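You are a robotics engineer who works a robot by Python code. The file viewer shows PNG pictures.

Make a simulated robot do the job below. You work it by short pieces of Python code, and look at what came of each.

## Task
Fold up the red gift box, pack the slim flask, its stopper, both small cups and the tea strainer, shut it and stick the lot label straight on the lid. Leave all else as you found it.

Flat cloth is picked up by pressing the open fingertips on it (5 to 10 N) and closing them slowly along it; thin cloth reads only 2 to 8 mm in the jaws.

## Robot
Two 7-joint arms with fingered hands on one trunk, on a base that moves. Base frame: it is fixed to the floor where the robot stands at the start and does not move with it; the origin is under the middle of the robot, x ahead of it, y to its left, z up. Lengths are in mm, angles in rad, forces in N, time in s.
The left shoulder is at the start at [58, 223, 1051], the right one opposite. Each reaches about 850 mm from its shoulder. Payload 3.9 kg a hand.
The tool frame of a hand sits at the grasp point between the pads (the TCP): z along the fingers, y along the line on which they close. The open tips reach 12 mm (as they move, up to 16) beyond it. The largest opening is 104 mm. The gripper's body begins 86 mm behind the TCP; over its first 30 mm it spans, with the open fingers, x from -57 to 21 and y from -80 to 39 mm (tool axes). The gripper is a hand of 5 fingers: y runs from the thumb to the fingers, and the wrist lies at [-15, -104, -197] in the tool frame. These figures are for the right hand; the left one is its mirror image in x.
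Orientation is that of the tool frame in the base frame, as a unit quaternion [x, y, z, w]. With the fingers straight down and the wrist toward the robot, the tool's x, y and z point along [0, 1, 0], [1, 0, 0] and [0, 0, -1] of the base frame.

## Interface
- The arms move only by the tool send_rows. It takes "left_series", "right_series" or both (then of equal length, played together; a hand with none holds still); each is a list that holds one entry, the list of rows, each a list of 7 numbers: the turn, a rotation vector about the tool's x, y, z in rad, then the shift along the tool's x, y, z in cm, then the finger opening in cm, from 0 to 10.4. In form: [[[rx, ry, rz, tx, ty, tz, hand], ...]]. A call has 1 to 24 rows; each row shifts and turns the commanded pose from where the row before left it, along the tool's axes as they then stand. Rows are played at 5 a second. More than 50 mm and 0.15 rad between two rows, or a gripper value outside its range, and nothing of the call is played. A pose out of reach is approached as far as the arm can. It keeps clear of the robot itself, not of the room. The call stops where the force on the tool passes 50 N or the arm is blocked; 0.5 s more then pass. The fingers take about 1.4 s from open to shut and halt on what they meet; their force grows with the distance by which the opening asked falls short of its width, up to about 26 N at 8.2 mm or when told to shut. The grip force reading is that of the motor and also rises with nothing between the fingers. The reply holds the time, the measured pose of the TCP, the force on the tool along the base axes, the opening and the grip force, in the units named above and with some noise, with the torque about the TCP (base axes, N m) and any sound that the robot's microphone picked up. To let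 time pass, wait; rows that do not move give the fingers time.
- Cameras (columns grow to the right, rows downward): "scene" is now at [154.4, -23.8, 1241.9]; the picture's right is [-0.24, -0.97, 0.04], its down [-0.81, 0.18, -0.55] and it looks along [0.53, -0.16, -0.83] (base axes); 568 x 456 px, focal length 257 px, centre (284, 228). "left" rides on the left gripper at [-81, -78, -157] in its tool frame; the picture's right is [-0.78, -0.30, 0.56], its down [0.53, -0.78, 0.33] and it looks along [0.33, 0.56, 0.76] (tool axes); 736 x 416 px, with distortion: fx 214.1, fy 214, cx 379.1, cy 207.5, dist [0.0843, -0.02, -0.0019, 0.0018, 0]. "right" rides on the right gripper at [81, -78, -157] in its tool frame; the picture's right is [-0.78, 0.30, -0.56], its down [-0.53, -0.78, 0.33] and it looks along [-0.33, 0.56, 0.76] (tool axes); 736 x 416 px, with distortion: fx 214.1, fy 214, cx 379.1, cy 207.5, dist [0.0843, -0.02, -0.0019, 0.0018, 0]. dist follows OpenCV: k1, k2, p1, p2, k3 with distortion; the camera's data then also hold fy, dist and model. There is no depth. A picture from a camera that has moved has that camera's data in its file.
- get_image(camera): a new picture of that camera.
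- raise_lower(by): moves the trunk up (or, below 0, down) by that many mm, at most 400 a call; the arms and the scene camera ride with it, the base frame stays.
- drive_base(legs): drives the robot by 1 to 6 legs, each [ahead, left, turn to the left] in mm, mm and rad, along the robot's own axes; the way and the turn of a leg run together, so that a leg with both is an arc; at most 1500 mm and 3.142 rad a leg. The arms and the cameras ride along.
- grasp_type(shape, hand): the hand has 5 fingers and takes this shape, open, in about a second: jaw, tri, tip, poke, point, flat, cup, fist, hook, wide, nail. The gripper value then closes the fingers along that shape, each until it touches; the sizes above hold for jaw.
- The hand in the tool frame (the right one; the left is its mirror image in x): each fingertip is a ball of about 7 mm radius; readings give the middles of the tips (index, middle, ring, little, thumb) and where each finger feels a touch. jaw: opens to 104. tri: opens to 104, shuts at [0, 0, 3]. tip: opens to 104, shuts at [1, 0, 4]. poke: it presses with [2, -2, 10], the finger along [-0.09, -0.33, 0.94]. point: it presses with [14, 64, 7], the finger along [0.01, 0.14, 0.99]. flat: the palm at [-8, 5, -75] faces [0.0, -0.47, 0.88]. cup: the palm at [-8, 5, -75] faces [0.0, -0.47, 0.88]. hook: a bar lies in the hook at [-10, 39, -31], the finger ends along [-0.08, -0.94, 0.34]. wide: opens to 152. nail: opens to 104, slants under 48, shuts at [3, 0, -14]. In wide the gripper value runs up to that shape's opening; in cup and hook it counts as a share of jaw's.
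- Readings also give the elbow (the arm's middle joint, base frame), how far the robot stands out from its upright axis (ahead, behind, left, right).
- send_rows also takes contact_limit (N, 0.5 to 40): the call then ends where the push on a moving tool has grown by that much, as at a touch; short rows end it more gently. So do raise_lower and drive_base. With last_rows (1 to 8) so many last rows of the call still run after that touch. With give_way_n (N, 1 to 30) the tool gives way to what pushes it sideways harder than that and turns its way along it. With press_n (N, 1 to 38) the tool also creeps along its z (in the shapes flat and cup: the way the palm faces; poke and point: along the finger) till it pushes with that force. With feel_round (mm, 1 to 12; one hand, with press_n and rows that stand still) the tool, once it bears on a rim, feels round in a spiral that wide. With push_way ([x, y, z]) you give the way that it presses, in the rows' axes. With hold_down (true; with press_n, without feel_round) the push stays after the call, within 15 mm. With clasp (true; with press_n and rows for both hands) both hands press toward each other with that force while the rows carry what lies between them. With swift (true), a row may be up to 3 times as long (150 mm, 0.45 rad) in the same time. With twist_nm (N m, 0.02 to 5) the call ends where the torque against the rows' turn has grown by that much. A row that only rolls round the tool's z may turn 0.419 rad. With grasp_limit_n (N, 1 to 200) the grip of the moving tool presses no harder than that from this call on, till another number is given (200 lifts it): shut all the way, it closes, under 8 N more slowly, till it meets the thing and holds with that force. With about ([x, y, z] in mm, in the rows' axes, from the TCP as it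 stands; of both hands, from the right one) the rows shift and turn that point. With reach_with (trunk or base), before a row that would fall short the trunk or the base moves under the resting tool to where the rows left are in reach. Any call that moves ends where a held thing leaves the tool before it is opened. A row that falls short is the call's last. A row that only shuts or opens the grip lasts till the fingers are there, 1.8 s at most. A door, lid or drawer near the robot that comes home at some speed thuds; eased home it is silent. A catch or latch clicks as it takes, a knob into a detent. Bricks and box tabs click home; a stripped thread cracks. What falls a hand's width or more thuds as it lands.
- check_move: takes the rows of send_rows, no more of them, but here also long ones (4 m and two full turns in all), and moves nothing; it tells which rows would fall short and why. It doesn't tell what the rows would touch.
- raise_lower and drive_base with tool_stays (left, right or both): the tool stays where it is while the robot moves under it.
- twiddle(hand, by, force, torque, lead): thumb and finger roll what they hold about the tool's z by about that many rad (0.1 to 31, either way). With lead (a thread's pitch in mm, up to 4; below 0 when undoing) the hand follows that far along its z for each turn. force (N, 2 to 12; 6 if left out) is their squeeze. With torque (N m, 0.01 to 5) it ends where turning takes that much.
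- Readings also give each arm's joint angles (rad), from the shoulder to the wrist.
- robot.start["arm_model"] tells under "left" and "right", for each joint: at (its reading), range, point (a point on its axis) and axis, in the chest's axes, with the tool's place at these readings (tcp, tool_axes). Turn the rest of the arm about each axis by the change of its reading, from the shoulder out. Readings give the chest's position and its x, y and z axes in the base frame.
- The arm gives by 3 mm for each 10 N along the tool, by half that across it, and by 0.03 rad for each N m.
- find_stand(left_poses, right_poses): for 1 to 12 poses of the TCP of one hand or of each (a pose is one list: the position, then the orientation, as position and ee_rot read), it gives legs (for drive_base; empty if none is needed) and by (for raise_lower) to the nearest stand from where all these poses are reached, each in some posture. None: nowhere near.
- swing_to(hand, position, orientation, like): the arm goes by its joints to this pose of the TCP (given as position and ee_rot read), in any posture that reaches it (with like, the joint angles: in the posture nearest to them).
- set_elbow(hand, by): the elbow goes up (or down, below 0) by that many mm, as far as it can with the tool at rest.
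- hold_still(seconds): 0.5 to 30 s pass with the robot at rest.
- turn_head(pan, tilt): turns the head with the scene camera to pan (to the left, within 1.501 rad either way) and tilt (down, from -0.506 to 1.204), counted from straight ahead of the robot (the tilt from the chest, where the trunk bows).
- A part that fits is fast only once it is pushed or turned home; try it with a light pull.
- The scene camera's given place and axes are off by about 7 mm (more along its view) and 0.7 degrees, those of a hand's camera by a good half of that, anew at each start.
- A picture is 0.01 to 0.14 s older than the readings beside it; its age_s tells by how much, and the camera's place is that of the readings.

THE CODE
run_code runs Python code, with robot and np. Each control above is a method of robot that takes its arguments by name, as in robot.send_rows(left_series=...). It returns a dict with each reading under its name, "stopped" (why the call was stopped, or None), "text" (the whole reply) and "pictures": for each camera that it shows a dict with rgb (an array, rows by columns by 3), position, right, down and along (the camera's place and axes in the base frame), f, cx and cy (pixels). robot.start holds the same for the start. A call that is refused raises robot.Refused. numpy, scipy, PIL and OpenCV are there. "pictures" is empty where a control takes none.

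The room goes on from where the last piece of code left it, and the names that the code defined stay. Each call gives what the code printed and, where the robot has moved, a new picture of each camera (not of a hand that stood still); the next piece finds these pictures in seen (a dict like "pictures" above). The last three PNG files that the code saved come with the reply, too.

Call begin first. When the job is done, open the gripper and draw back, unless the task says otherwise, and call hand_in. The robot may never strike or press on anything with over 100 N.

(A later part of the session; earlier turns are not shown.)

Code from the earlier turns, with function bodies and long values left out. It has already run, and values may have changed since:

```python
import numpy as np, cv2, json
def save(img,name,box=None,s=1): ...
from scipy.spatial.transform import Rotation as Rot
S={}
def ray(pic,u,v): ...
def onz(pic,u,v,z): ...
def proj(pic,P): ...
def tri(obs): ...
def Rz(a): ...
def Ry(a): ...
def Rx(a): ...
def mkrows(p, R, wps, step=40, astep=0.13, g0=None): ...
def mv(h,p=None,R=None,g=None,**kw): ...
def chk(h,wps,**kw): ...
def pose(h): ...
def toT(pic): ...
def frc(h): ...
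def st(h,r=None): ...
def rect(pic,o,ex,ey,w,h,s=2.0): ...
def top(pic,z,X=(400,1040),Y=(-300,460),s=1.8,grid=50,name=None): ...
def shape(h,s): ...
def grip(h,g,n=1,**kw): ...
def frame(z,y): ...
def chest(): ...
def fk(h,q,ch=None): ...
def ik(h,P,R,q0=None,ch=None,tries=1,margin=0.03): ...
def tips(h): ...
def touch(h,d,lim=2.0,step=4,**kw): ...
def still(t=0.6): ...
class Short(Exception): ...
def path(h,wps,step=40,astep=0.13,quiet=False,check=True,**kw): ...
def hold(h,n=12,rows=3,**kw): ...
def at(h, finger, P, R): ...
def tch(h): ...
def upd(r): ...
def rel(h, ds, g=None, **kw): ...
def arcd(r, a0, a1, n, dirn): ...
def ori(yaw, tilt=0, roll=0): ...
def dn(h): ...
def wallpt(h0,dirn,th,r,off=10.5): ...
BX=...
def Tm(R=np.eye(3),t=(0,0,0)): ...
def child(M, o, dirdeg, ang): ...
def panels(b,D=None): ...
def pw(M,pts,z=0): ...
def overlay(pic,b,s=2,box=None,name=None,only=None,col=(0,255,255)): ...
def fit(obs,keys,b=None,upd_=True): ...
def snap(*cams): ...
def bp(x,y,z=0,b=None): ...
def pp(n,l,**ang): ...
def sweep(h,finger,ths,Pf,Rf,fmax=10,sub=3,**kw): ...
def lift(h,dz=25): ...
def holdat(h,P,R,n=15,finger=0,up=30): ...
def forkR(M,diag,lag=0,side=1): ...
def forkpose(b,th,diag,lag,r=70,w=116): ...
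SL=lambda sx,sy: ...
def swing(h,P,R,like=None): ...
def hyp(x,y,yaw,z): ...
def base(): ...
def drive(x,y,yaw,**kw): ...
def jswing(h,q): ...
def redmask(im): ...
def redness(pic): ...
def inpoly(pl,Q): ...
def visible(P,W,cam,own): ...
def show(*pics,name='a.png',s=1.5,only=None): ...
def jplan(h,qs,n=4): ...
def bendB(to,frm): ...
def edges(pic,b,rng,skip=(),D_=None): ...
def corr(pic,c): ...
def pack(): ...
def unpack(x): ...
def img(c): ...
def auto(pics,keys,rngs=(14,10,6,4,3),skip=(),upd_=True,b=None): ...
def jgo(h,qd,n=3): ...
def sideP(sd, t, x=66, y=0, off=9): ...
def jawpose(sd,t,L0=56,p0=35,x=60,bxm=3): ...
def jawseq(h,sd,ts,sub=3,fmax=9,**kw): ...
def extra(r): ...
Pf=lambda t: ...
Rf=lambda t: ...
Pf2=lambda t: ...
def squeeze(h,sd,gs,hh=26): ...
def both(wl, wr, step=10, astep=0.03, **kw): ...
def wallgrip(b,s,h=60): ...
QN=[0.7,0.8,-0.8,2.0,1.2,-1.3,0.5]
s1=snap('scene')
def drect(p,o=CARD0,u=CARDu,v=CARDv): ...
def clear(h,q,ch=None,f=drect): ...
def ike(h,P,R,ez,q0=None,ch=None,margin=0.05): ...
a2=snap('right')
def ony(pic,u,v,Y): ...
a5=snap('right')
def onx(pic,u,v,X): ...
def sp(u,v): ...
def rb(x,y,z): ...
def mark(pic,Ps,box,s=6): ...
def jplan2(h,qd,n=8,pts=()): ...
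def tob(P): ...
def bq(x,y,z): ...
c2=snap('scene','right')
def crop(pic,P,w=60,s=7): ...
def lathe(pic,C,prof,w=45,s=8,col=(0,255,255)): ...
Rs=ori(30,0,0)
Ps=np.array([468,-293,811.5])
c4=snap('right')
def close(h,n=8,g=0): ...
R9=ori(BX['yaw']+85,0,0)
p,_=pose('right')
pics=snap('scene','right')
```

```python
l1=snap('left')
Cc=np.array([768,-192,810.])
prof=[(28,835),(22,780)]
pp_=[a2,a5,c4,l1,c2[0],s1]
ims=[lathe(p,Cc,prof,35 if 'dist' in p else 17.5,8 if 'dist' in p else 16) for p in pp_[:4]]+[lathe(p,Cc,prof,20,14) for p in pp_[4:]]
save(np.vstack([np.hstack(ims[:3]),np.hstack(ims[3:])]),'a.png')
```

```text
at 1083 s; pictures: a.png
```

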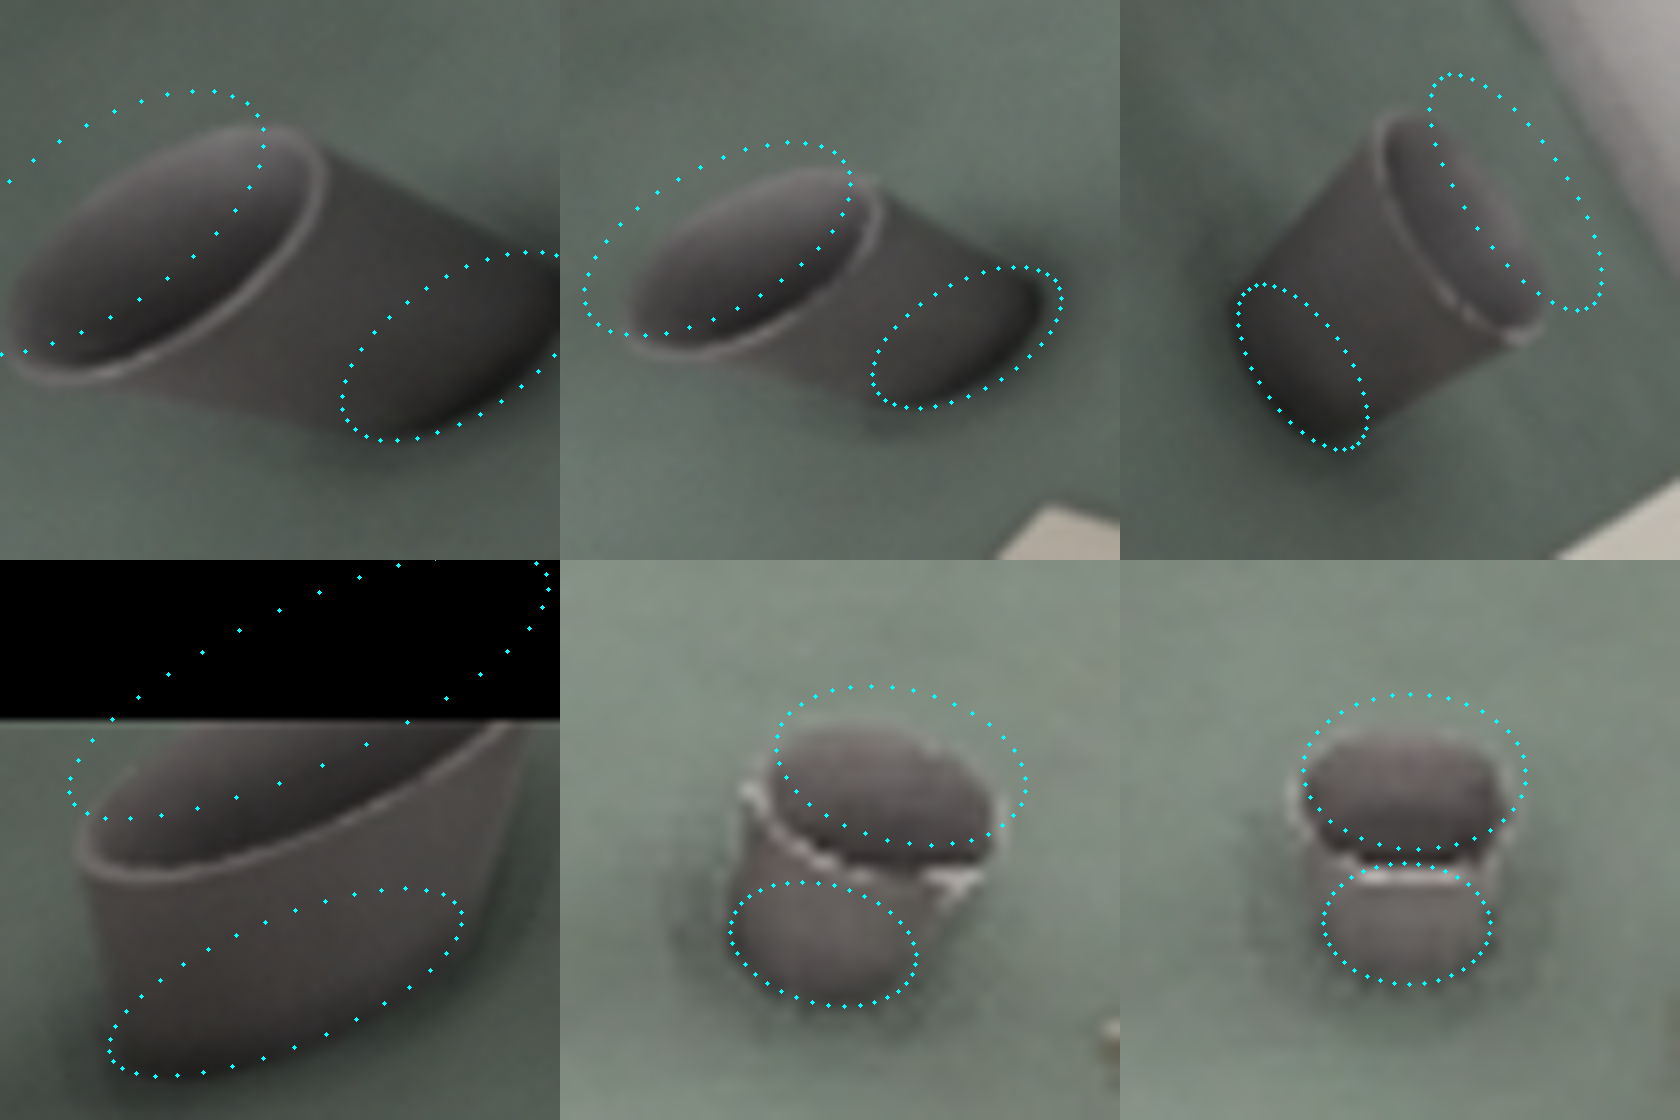

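```python
CARD0=np.array([552,-682,780.]);CARDu=np.array([712-552,0,1042-780.]);CARDv=np.array([-8,424,0.])
def dcard(p): return drect(p,CARD0,CARDu,CARDv)
def dlid(p):
    P=panels(BX);d=1e9
    for n in('lid','DL','DR','T','B','L','R','F'):
        M,poly=P[n];l=(p-M[:3,3])@M[:3,:3]
        e=-cv2.pointPolygonTest(np.array(poly,np.float32),(float(l[0]),float(l[1])),True)
        d=min(d,np.hypot(max(e,0),l[2]))
    return d
def clr(h,q,ch=None):
    a=clear(h,q,ch,dcard);b=clear(h,q,ch,dlid);P,R,_,_=fk(h,q,ch);s=1 if h=='right' else -1
    kn=[P+R@np.array(x) for x in([-58*s,30,-60],[15*s,65,-40],[-20*s,65,-40],[0,-65,-50],[0,0,0])]
    return 'card w%d f%d h%d c%d k%d | box w%d f%d h%d c%d k%d el %s'%(a['wrist'],a['fore'],a['hand'],a['cam'],min(map(dcard,kn)),b['wrist'],b['fore'],b['hand'],b['cam'],min(map(dlid,kn)),a['el'])
def pclr(h,wps,n=3,q=None,ch=None):
    q=np.array(S[h+'_joint angles']) if q is None else q
    p,R,_,_=fk(h,q,ch)
    for w in wps:
        rv=Rot.from_matrix(R.T@w[1]).as_rotvec()
        for t in np.linspace(0,1,n+1)[1:]:
            e,q=ik(h,p+(w[0]-p)*t,R@Rot.from_rotvec(rv*t).as_matrix(),q,ch);print((p+(w[0]-p)*t).round(0),'%.2f'%e,clr(h,q,ch))
        p,R=w[0],w[1]
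    return q
Cc=np.array([767,-191,817.]);Rc=ori(-32,0,0)
W=[(np.array([570,-150,960.]),Rc,7.6),(np.array([765,-160,950.]),Rc),(Cc+[0,0,45],Rc),(Cc,Rc)]
pclr('right',W);print(chk('right',W))
```

```text
[536. -89. 961.] 0.00 card w313 f307 h223 c348 k155 | box w303 f303 h180 c258 k73 el [329.0, -428.0, 1074.0]
[ 553. -120.  960.] 0.00 card w314 f297 h203 c324 k124 | box w288 f288 h180 c203 k95 el [351.0, -405.0, 1067.0]
[ 570. -150.  960.] 0.00 card w298 f276 h180 c279 k78 | box w255 f255 h180 c148 k148 el [374.0, -381.0, 1072.0]
[ 635. -153.  957.] 0.00 card w248 f237 h135 c244 k53 | box w215 f215 h153 c111 k119 el [390.0, -364.0, 1080.0]
[ 700. -157.  953.] 0.00 card w206 f197 h104 c224 k37 | box w189 f189 h150 c106 k98 el [409.0, -338.0, 1089.0]
[ 765. -160.  950.] 0.00 card w179 f164 h103 c221 k72 | box w184 f184 h167 c137 k116 el [430.0, -299.0, 1102.0]
[ 766. -170.  921.] 0.00 card w155 f146 h96 c205 k83 | box w166 f166 h158 c132 k126 el [424.0, -304.0, 1089.0]
[ 766. -181.  891.] 0.00 card w133 f127 h92 c191 k96 | box w152 f152 h150 c118 k136 el [419.0, -308.0, 1077.0]
[ 767. -191.  862.] 0.00 card w116 f111 h89 c183 k111 | box w143 f143 h143 c112 k147 el [414.0, -309.0, 1066.0]
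[ 767. -191.  847.] 0.00 card w114 f107 h91 c185 k119 | box w137 f137 h137 c109 k150 el [412.0, -306.0, 1060.0]
[ 767. -191.  832.] 0.00 card w112 f104 h94 c187 k127 | box w131 f131 h131 c108 k154 el [411.0, -303.0, 1054.0]
[ 767. -191.  817.] 0.00 card w111 f101 h97 c190 k135 | box w128 f128 h128 c109 k159 el [410.0, -299.0, 1048.0]
every row is in reach
right fingertips at the last pose, as now bent (base frame): [[807.0, -132.0, 813.0], [800.0, -147.0, 813.0], [762.0, -146.0, 872.0], [755.0, -154.0, 879.0], [755.0, -114.0, 814.0]]
at 1083 s; pictures: scene
```

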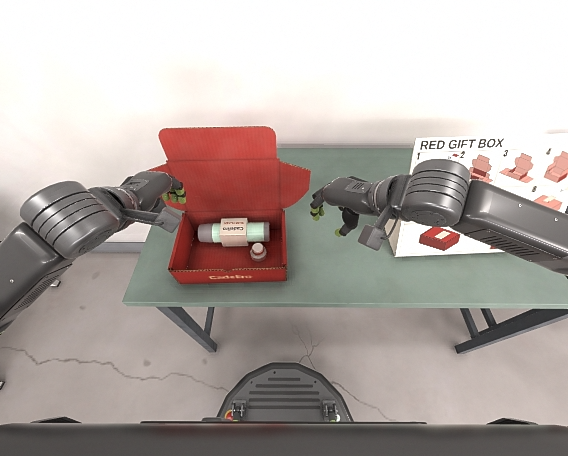

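```python
W=[(np.array([570,-135,960.]),Rc,7.8),(np.array([765,-140,950.]),Rc),(Cc+[0,0,45],Rc)]
path('right',W,step=25);print(clr('right',np.array(S['right_joint angles'])))
path('right',[(Cc+[0,0,28],Rc)],quiet=True)
c5=snap('right');prof=[(28,823),(22,780)]
save(lathe(c5,Cc,prof,70,6),'a.png')
```

```text
right p [ 766.7 -191.7  862.5] z [-0.  0. -1.] y [ 0.85 -0.53 -0.  ] F [ 0.2 -0.8 -0.2] gap 81.6 gf 0.0 stop None t 1088.9
card w119 f113 h90 c184 k109 | box w142 f142 h142 c111 k145 el [417.0, -313.0, 1077.0]
at 1090 s; pictures: scene, right, a.png
```

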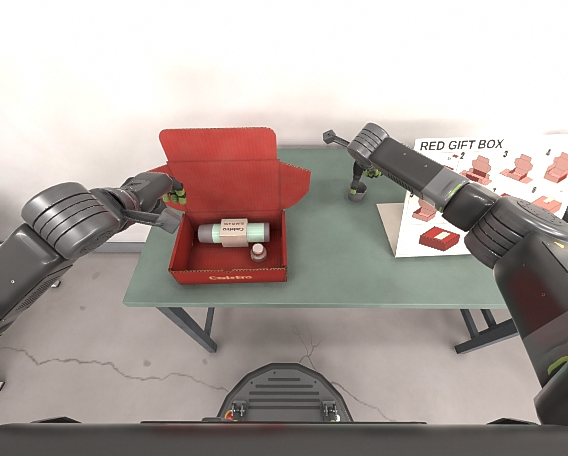

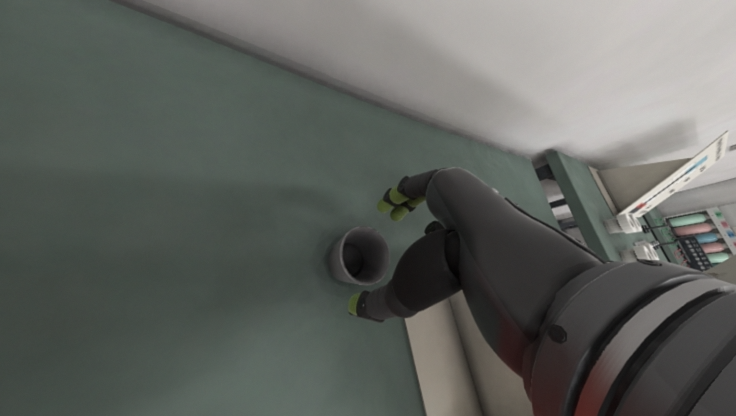

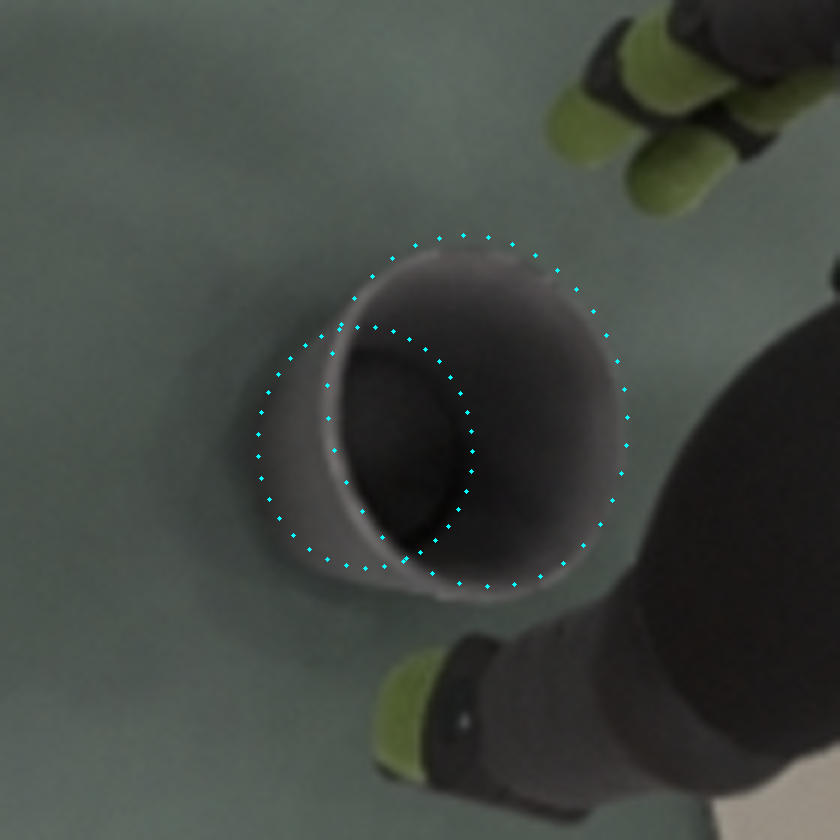

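```python
Cc2=Cc-2*Rc[:,1]+[0,0,-1]
path('right',[(Cc2,Rc)],step=6,contact_limit=2.5,quiet=True);path('right',[(Cc2,Rc)])
close('right',8);Pgc=pose('right')[0]
rel('right',[(0,0,8)]*4);still(0.5);st('right');print(tch('right'))
```

```text
right p [ 765.3 -190.4  816.5] z [ 0. -0. -1.] y [ 0.85 -0.53  0.  ] F [ 0.4 -0.3  0.5] gap 81.6 gf 0.0 stop None t 1091.7
right p [ 765.2 -190.2  816.6] z [ 0. -0. -1.] y [ 0.85 -0.53  0.  ] F [ 0.3 -0.3  0.7] gap 47.9 gf 7.7 stop None t 1094.2
[[7.4, 19.2, 2.7], [-6.7, 18.5, 3.3], None, None, [0.8, -33.2, 2.3]]
right p [ 765.  -188.8  849.2] z [ 0. -0. -1.] y [ 0.85 -0.53  0.  ] F [ 0.3  0.8 -0.4] gap 42.8 gf 8.5 stop None t 1096.0
[[8.1, 19.5, 3.2], [-6.9, 19.1, 3.4], None, None, [0.1, -31.7, 2.4]]
at 1096 s; pictures: scene, right
```

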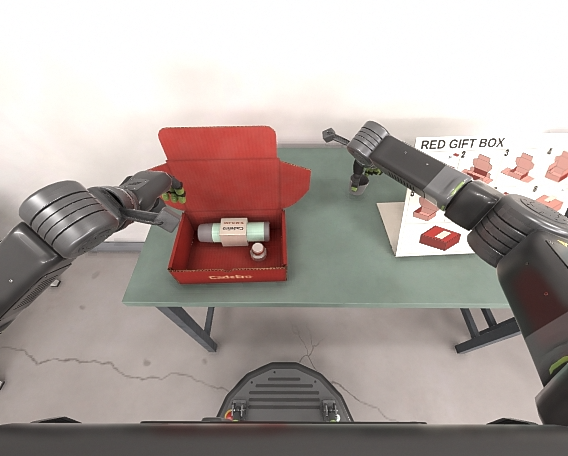

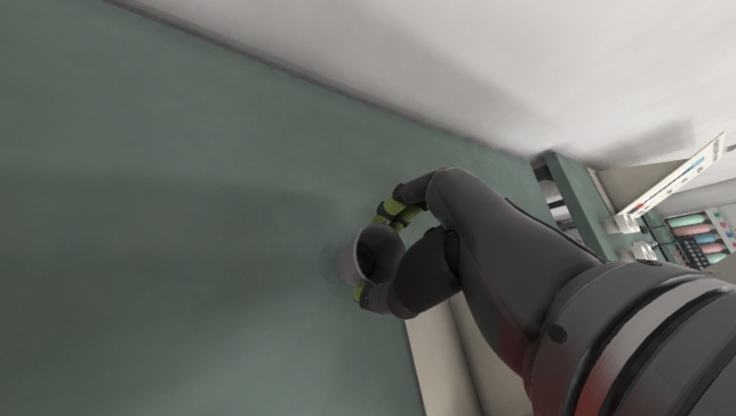

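```python
path('right',[(np.array([765,-140,950.]),Rc),(np.array([560,-135,960.]),Rc)],step=25,quiet=True)
path('right',[(np.array([520,-100,960.]),ori(30,0,0))],step=25)
drive(20,130,0,tool_stays='right');st('right');st('left')
path('left',[(rb(380,380,1000),ori(-10,15))]);print(S['left_joint angles'])
R9=ori(BX['yaw']+90,0,0)
W=[(bq(-20,-100,160),ori(70,0,0)),(bq(-8,52,130),R9)]
pclr('right',W,2);path('right',W,step=30)
pics=snap('scene','right');auto(pics,['x','y','yaw'])
```

```text
> right_touch: [[7.0, 19.5, 2.8], [-7.0, 19.3, 4.0], -, -, [-0.6, -32.5, 1.9]]
   > right_touch: [[7.9, 18.9, 3.0], [-7.1, 18.0, 2.8], -, -, [0.2, -32.2, 2.1]]
right p [ 519.7 -100.5  959.2] z [-0.    0.01 -1.  ] y [0.86 0.5  0.  ] F [ 1.  -0.3  0.6] gap 42.5 gf 7.6 stop None t 1101.9
base [ 22.5 129.   -0.2] None
right p [ 520.2 -101.1  959.6] z [-0.01 -0.   -1.  ] y [ 0.87  0.49 -0.01] F [ 0.7 -0.3 -0.6] gap 43.1 gf 8.1 stop None t 1105.4
left p [447.8 352.8 980.2] z [ 0.26 -0.02 -0.97] y [ 0.96 -0.1   0.26] F [0.4 0.7 0.2] gap 39.0 gf 0.0 stop None t 1105.4
   > right_touch: [[8.3, 18.6, 2.8], [-6.7, 18.4, 3.1], -, -, [0.2, -33.5, 2.3]]
left p [ 403.6  507.9 1000.6] z [ 0.25 -0.05 -0.97] y [ 0.95 -0.16  0.26] F [-0.2 -0.2 -0.3] gap 39.1 gf 0.1 stop None t 1107.8
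[-0.41, 1.073, 0.649, 2.318, 1.096, -1.103, 0.276]
[525. -17. 952.] 0.00 card w297 f297 h268 c367 k241 | box w254 f254 h143 c256 k66 el [262.0, -325.0, 1130.0]
[531.  65. 943.] 0.00 card w309 f304 h309 c384 k297 | box w182 f182 h115 c231 k53 el [309.0, -264.0, 1116.0]
[534. 141. 928.] 0.00 card w349 f320 h349 c415 k355 | box w130 f130 h103 c212 k48 el [340.0, -197.0, 1106.0]
[537. 217. 913.] 0.00 card w405 f349 h405 c453 k421 | box w99 f99 h92 c192 k46 el [357.0, -115.0, 1101.0]
   > right_touch: [[7.3, 18.9, 3.7], [-8.1, 18.3, 2.7], -, -, [-1.2, -32.9, 3.6]]
right p [537.5 217.1 911.1] z [-0.  0. -1.] y [-0.04  1.    0.  ] F [ 0.2 -0.1 -0.1] gap 43.4 gf 8.4 stop None t 1111.3
x=544.7(0.2) y=164.1(0.2) yaw=2.2(0.1) n 341 med 0.6
at 1111 s; pictures: scene, right, left
```

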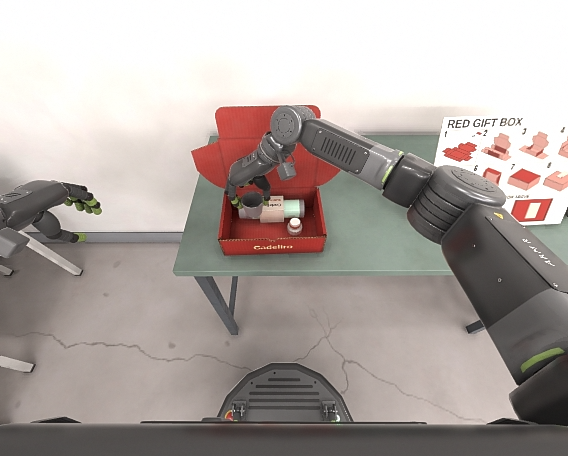

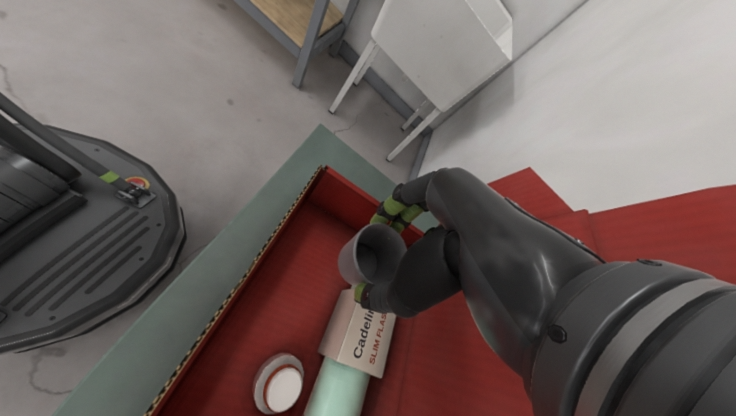

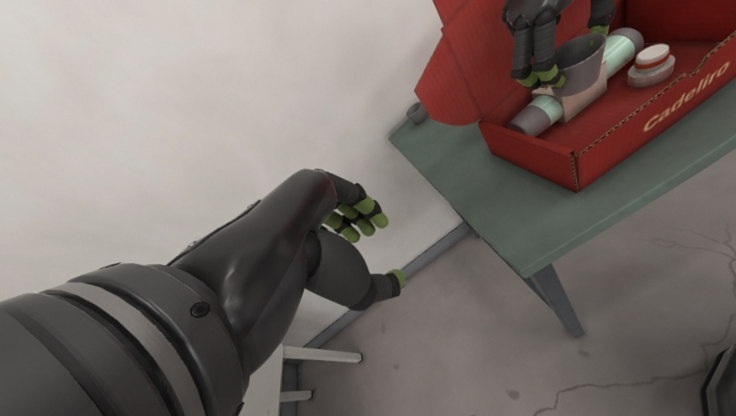

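```python
path('right',[(bq(-8,55,65),R9)],step=10,contact_limit=2.5,quiet=True)
path('right',[(bq(-8,55,33),R9)],step=4,contact_limit=2)
print(tob(pose('right')[0]),tch('right'))
if pose('right')[0][2]<823:
    p,_=pose('right')
    path('right',[(p-4*R9[:,1],R9,6.2)],quiet=True);still(1.0);st('right');print(tch('right'))
    p,_=pose('right')
    path('right',[(p+[0,0,25],R9),(p+[-10,-10,110],R9)],step=10,quiet=True)
pics=snap('scene','right');auto(pics,['x','y','yaw'])
```

```text
> right_touch: [[8.3, 18.8, 3.5], [-6.7, 18.1, 3.2], -, -, [1.1, -32.5, 2.2]]
   > right_touch: [[8.2, 18.9, 3.2], [-7.3, 17.9, 3.0], -, -, [0.4, -33.3, 3.5]]
right p [535.3 218.9 818.2] z [ 0. -0. -1.] y [-0.04  1.   -0.  ] F [0.2 1.2 1.1] gap 43.1 gf 7.7 stop stopped in row 9 (right hand): the force on the tool changed by as much as was asked; the commanded pose now lies on the row's line, as far along as the tool got t 1116.8
[-7.295 55.074 36.7  ] [[8.2, 18.9, 3.2], [-7.3, 17.9, 3.0], None, None, [0.4, -33.3, 3.5]]
right p [536.6 214.7 818. ] z [-0. -0. -1.] y [-0.03  1.   -0.  ] F [ 0.2  0.1 -0.3] gap 62.8 gf 0.1 stop None t 1118.7
None
x=548.2(0.3) y=164.6(0.3) yaw=2.5(0.1) n 339 med 0.7
at 1121 s; pictures: scene, right
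```

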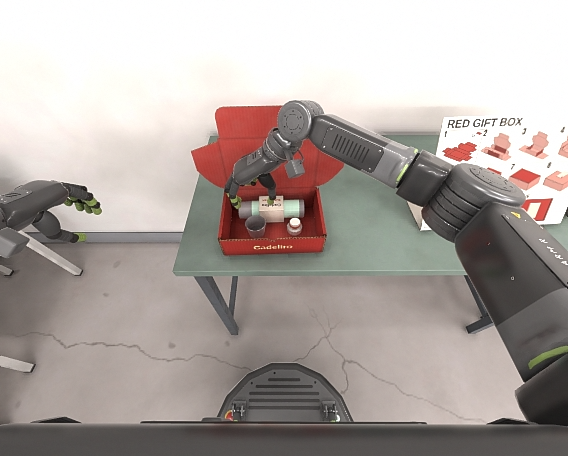

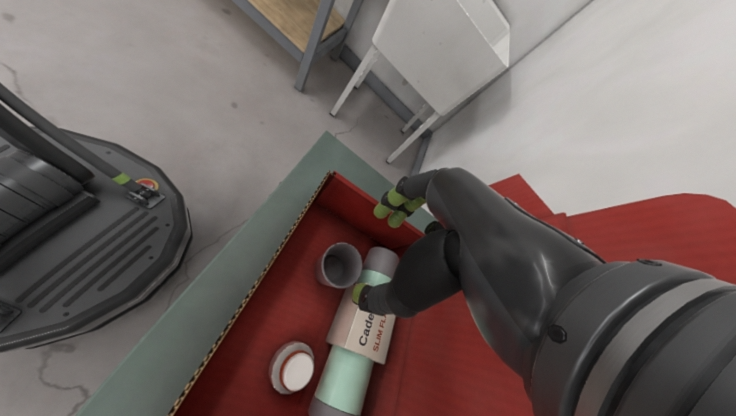

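```python
Rk=ori(BX['yaw'],15,0)
path('right',[(bq(-20,-25,150),ori(45,10,0)),(bq(-10,-30,140),Rk)],step=25,quiet=True)
shape('right','poke')
pics=snap('scene','right');auto(pics,['x','y','yaw'])
def lathes(pic,objs,C,w=90,s=4):
    u,v=np.atleast_2d(proj(pic,np.array([C],float)))[0];u0,v0=int(u-w),int(v-w)
    a=np.pad(pic['rgb'],((200,200),(200,200),(0,0)))[v0+200:v0+200+2*w,u0+200:u0+200+2*w]
    a=cv2.resize(np.ascontiguousarray(a),None,fx=s,fy=s,interpolation=cv2.INTER_CUBIC)
    t=np.linspace(0,2*np.pi,25)
    for (bx,by),prof in objs:
        c=bq(bx,by,0)
        for r,z in prof:
            for x,y in proj(pic,np.c_[c[0]+r*np.cos(t),c[1]+r*np.sin(t),np.full(25,783+z)]):
                cv2.circle(a,(int((x+.5-u0)*s),int((y+.5-v0)*s)),2,(0,255,255),-1)
    return a
PC=[(28,43),(22,0)];PSt=[(15,36),(20.5,0)]
OB=[((-8,50),PC),((-4,-65),PSt)]
save(np.hstack([lathes(pics[0],OB,bq(0,0,20),50,8),lathes(pics[1],OB,bq(0,0,20),100,4)]),'a.png')
```

```text
x=545.1(0.1) y=165.6(0.2) yaw=2.2(0.1) n 412 med 0.9
at 1126 s; pictures: scene, right, a.png
```

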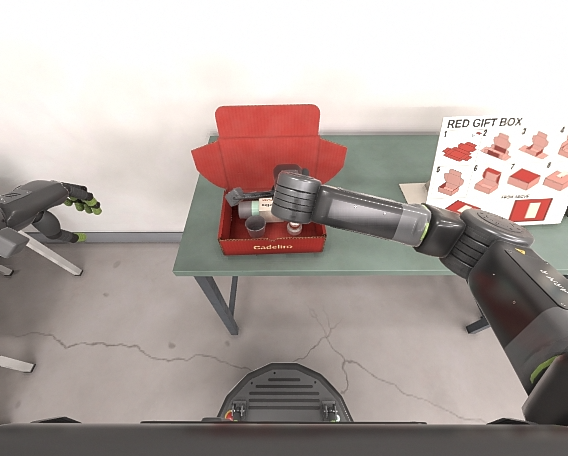

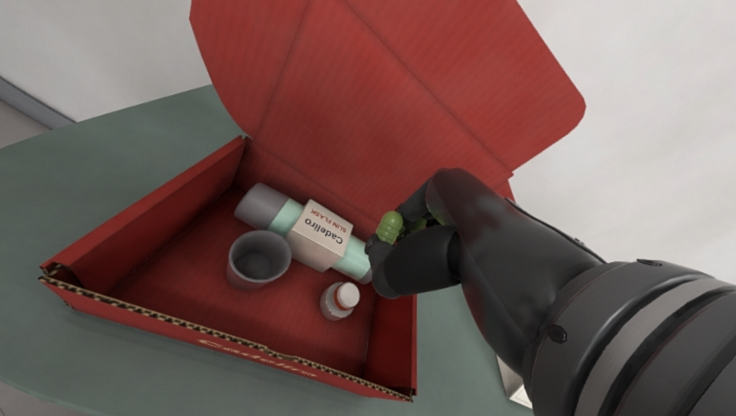

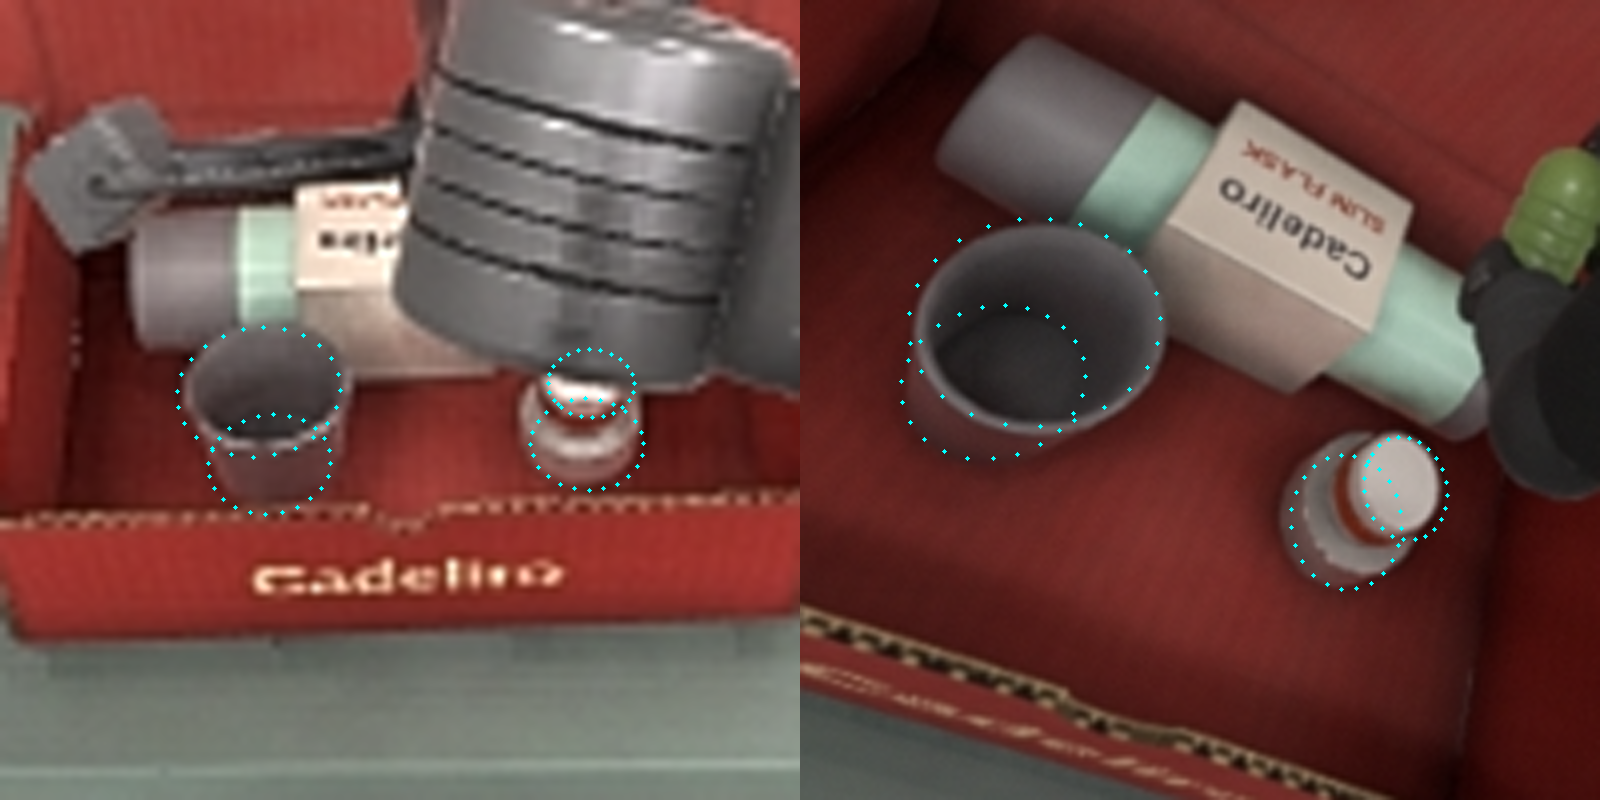

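```python
Rk=ori(BX['yaw'],7,-5)
def fp(x,y,z,R): return (at('right',0,bq(x,y,z),R),R)
path('right',[fp(-12,-29,70,Rk)],step=20,quiet=True)
path('right',[fp(-12,-29,15,Rk)],step=6,contact_limit=2.5);print(tob(tips('right')[0]))
path('right',[fp(-7,-56,15,Rk)],step=4,contact_limit=2.5);print(tob(tips('right')[0]))
q=snap('scene','right')
path('right',[fp(-12,-48,18,Rk),fp(-14,-30,90,Rk)],step=10,quiet=True)
pics=snap('scene','right');auto(pics,['x','y','yaw'])
OB=[((-8,49),PC),((1,-84),PSt)]
save(np.hstack([lathes(pics[0],OB,bq(0,0,20),50,8),lathes(pics[1],OB,bq(0,0,20),133,3)[:800,:798].repeat(1,0).tolist() and cv2.resize(lathes(pics[1],OB,bq(0,-10,20),133,3),(800,800))]),'a.png')
```

```text
right p [533.2 132.2 802. ] z [ 0.12 -0.08 -0.99] y [0.99 0.05 0.12] F [-0.3 -0.1  0.2] gap 0.0 gf 0.1 stop None t 1130.0
[-11.438 -29.571  17.303]
right p [537.9 105.2 801.6] z [ 0.13 -0.09 -0.99] y [0.99 0.05 0.13] F [ 0.7 -0.3  0. ] gap 0.0 gf 0.0 stop None t 1131.9
[ -7.675 -56.757  16.888]
x=546.2(0.1) y=164.4(0.2) yaw=2.2(0.1) n 364 med 0.5
at 1134 s; pictures: scene, right, a.png
```

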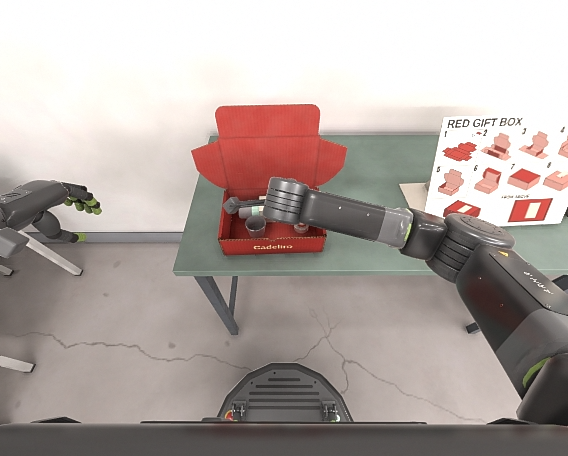

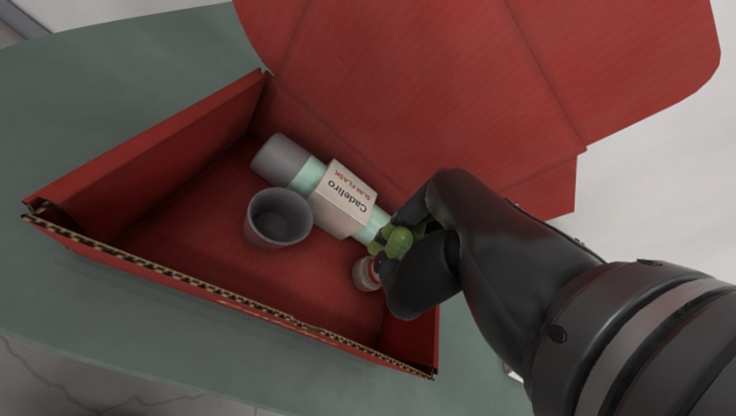

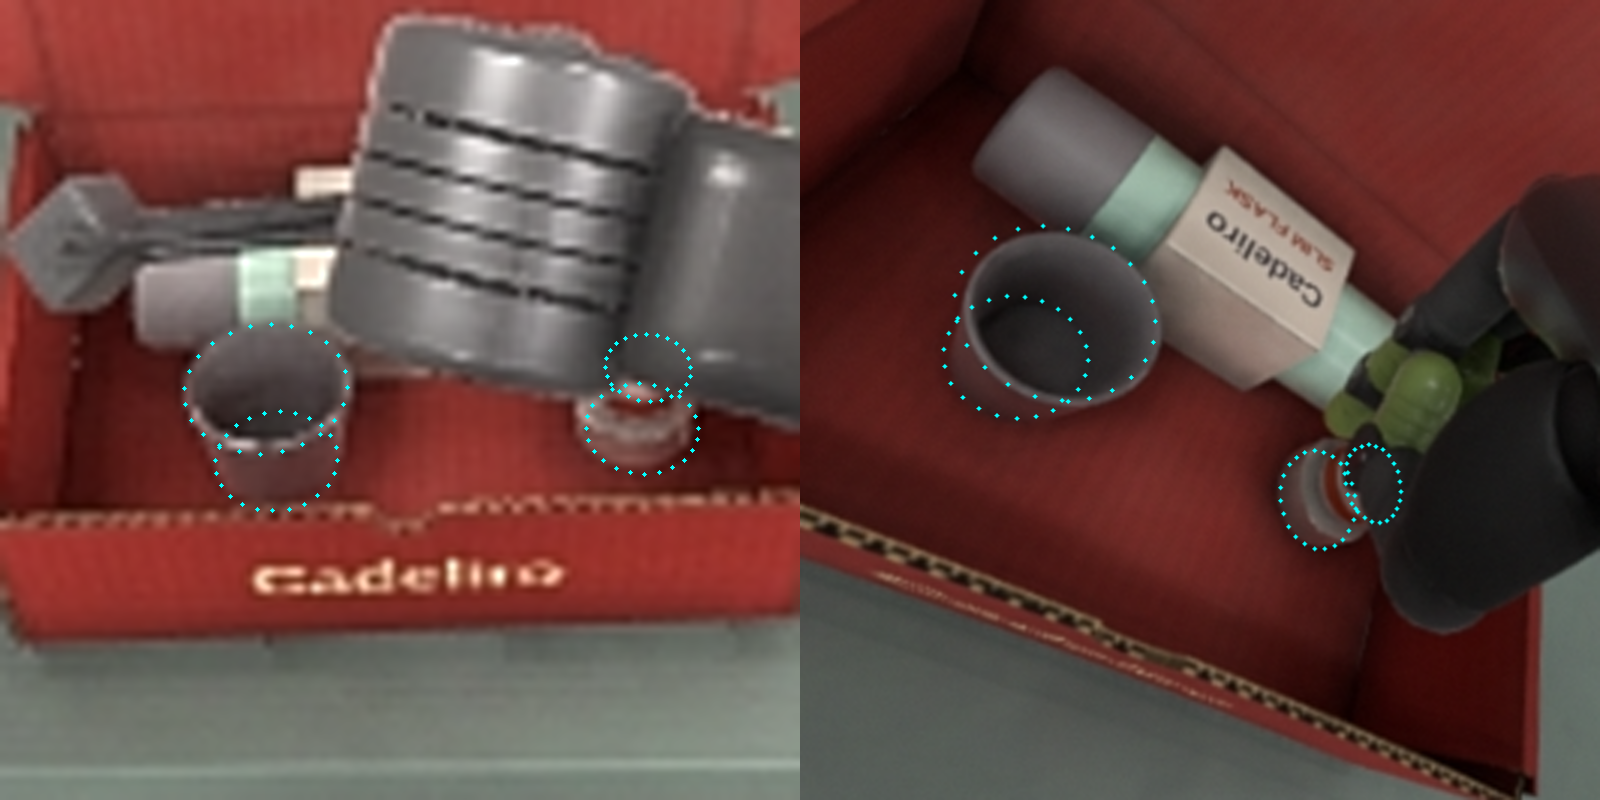

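```python
Rk=ori(BX['yaw'],8,12)
path('right',[fp(-14,6,75,Rk)],step=20,quiet=True)
path('right',[fp(-14,8,15,Rk)],step=6,contact_limit=2.5);print(tob(tips('right')[0]))
path('right',[fp(-11,46,15,Rk)],step=4,contact_limit=2.5);print(tob(tips('right')[0]))
q=snap('scene','right')
path('right',[fp(-14,30,18,Rk),fp(-14,10,70,Rk),fp(-14,-20,150,Rk)],step=12,quiet=True)
pics=snap('scene','right');auto(pics,['x','y','yaw'])
OB=[((-3,77),PC),((3,-82),PSt)]
save(np.hstack([lathes(pics[0],OB,bq(0,0,20),50,8),lathes(pics[1],OB,bq(0,0,20),100,4)]),'a.png')
```

```text
right p [529.7 168.4 798. ] z [ 0.14  0.21 -0.97] y [0.99 0.01 0.14] F [ 0.1 -0.2  0. ] gap 0.0 gf 0.0 stop None t 1138.5
[-14.48    8.719  14.432]
   > right_touch: [-, [-11.1, 40.8, -30.0], -, -, -]
right p [533.4 204.9 801.7] z [ 0.13  0.21 -0.97] y [0.99 0.01 0.13] F [-0.3  0.   0.3] gap 0.0 gf 0.0 stop None t 1140.9
[-9.426 45.072 18.118]
x=546.6(0.1) y=164.5(0.2) yaw=2.1(0.1) n 423 med 0.5
at 1144 s; pictures: scene, right, a.png
```

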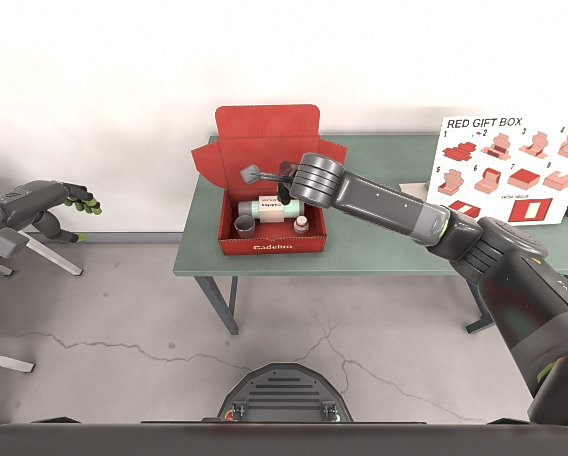

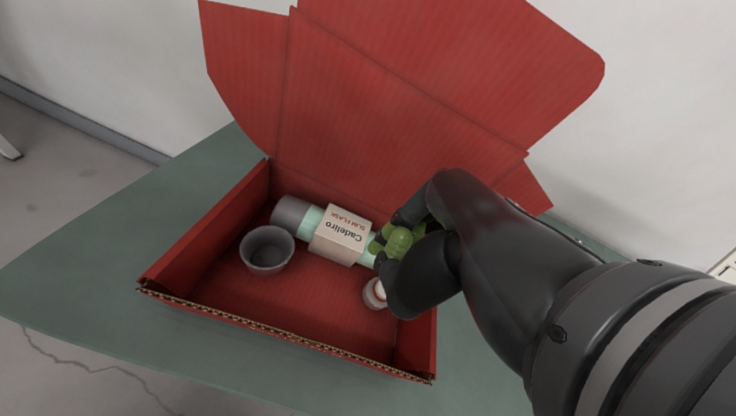

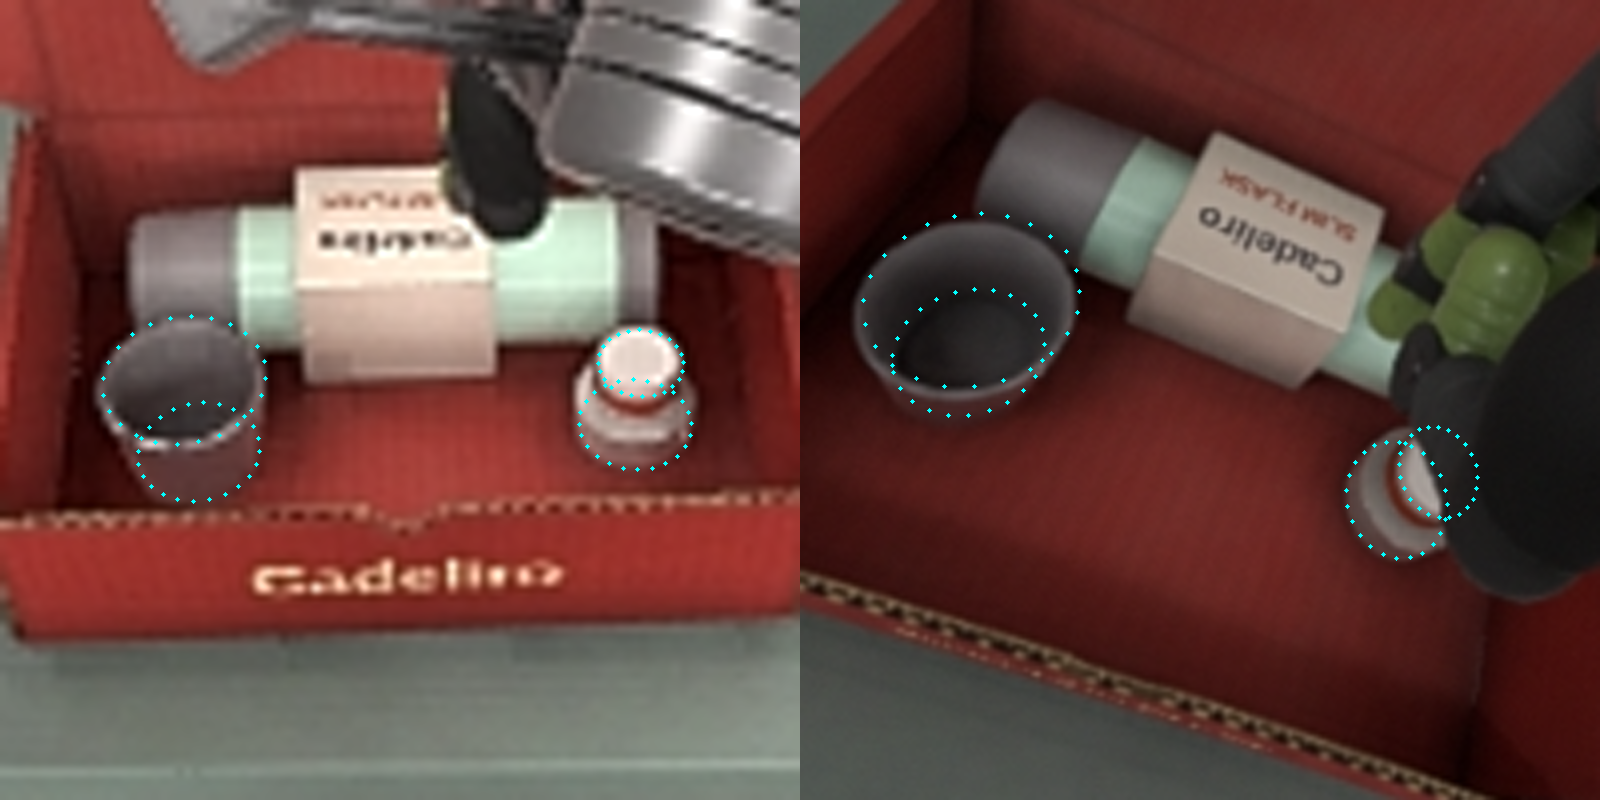

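```python
path('right',[(np.array([450,-40,1000.]),ori(0,15))],step=30)
shape('right','tri')
Cf=np.array([942,315,816.]);Rf=ori(-35,6,0)
for st_ in((130,370,-50,1184),(140,360,-55,1120),(130,330,-45,1120)):
    ch=hyp(*st_)
    for P in(Cf,Cf+[-30,80,120],np.array([640,500,950.])):
        e,q=ike('left',P,Rf,1050,QN,ch);print(st_,'%.3f'%e,q.round(2),clr('left',q,ch).split('|')[1])
```

```text
right p [ 446.7  -39.4 1000.5] z [ 0.26  0.   -0.97] y [ 0.97 -0.    0.26] F [-0.1  0.   0.6] gap 0.0 gf 0.0 stop None t 1146.8
(130, 370, -50, 1184) 0.000 [ 0.74  1.   -0.67  0.98  1.07 -0.69  0.11]  box w216 f157 h216 c181 k256 el [605.0, 573.0, 1050.0]
(130, 370, -50, 1184) 0.000 [ 0.31  1.12  0.08  1.39  1.01 -1.09  0.06]  box w253 f227 h252 c173 k230 el [577.0, 647.0, 1050.0]
(130, 370, -50, 1184) 0.000 [-0.99  0.68  1.19  2.45  1.06 -1.16  0.31]  box w280 f280 h178 c205 k101 el [353.0, 800.0, 1049.0]
(140, 360, -55, 1120) 0.000 [ 0.48  1.36 -0.5   1.34  1.17 -0.69  0.34]  box w216 f176 h216 c181 k256 el [633.0, 605.0, 1050.0]
(140, 360, -55, 1120) 0.000 [-0.48  1.31  0.86  1.57  1.23 -1.09  0.16]  box w253 f235 h252 c173 k230 el [592.0, 666.0, 1048.0]
(140, 360, -55, 1120) 0.078 [-1.1   0.52  1.64  2.46  1.46 -1.25  0.17]  box w283 f283 h181 c206 k105 el [346.0, 773.0, 1017.0]
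(130, 330, -45, 1120) 0.000 [ 1.13  1.18 -1.14  1.16  1.28 -0.68  0.19]  box w216 f164 h216 c181 k256 el [614.0, 584.0, 1049.0]
(130, 330, -45, 1120) 0.000 [ 0.57  1.33 -0.18  1.42  1.25 -1.08  0.08]  box w253 f228 h252 c173 k230 el [578.0, 649.0, 1050.0]
(130, 330, -45, 1120) 0.000 [-1.1   0.77  1.53  2.42  1.39 -1.18  0.23]  box w280 f280 h178 c205 k101 el [340.0, 781.0, 1034.0]
at 1148 s; pictures: scene, right
```

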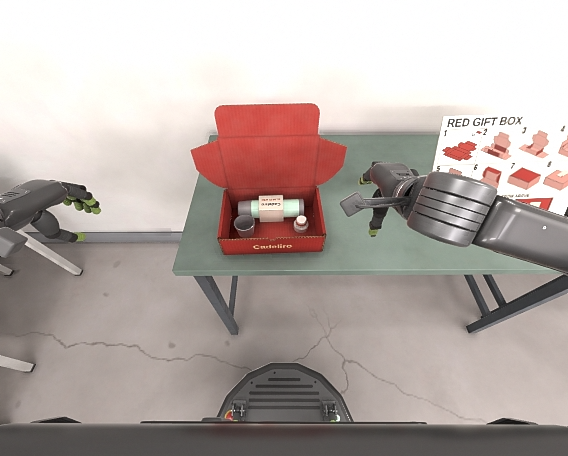

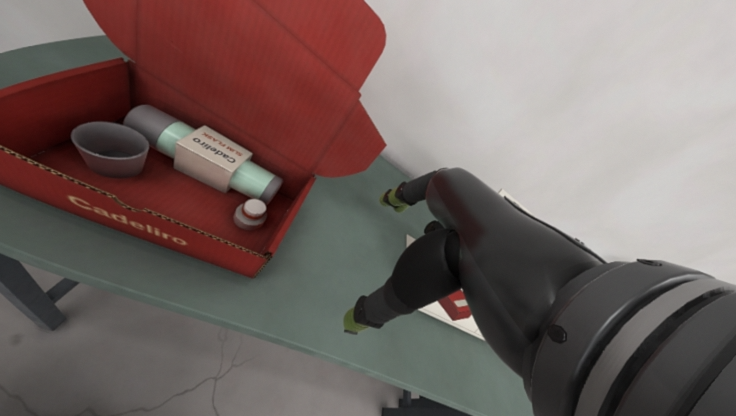

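```python
drive(30,370,0)
shape('left','tri')
W=[(np.array([560,640,990.]),ori(-25,8,0),7.8)]
path('left',W,step=35);print(S['left_joint angles'])
drive(100,370,-20,tool_stays='left');st('left');st('right')
W=[(np.array([790,520,950.]),Rf)];pclr('left',W,2);path('left',W,step=35)
drive(130,370,-50,tool_stays='left');st('left');st('right');print(S['left_joint angles'])
upd(robot.turn_head(pan=0.7,tilt=0.75))
e1=snap('scene','left')
```

```text
base [ 33.1 368.4  -0.1] None
left p [559.9 638.8 990.4] z [ 0.12 -0.06 -0.99] y [ 0.9  -0.42  0.14] F [ 0.6 -0.4  0.8] gap 79.8 gf 0.1 stop None t 1154.3
[-0.768, 2.274, 0.449, 1.85, 1.503, -0.269, 0.559]
base [ 68.4 379.  -10.1] None
left p [559.5 638.6 990.1] z [ 0.13 -0.06 -0.99] y [ 0.9  -0.42  0.14] F [ 0.   0.4 -0.1] gap 79.8 gf 0.1 stop None t 1156.4
right p [454.  137.2 998.8] z [ 0.25 -0.04 -0.97] y [ 0.95 -0.17  0.26] F [-0.6  0.2  0. ] gap 102.2 gf 0.1 stop None t 1156.4
[675. 581. 970.] 0.00 card w932 f932 h870 c835 k796 | box w344 f344 h260 c250 k196 el [349.0, 806.0, 1295.0]
[790. 520. 950.] 0.37 card w882 f882 h822 c783 k751 | box w297 f297 h236 c194 k208 el [408.0, 726.0, 1280.0]
Traceback (most recent call last):
  File "code158", line 6, in <module>
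    W=[(np.array([790,520,950.]),Rf)];pclr('left',W,2);path('left',W,step=35)
                                                       ~~~~^^^^^^^^^^^^^^^^^^
  File "code22", line 16, in path
    if 'every row is in reach' not in t: raise Short(t.split('\n')[0])
                                         ^^^^^^^^^^^^^^^^^^^^^^^^^^^^^
Short: left hand would fall short: row 8 (row 8: joint 1, 2 at its end (1 is at the shoulder); short by 30.0 mm and 0.017 rad; another posture of the arm reaches the last pose; with reach_with the robot looks for a place from which the rows are in reach)
at 1156 s; pictures: scene, right, left
```

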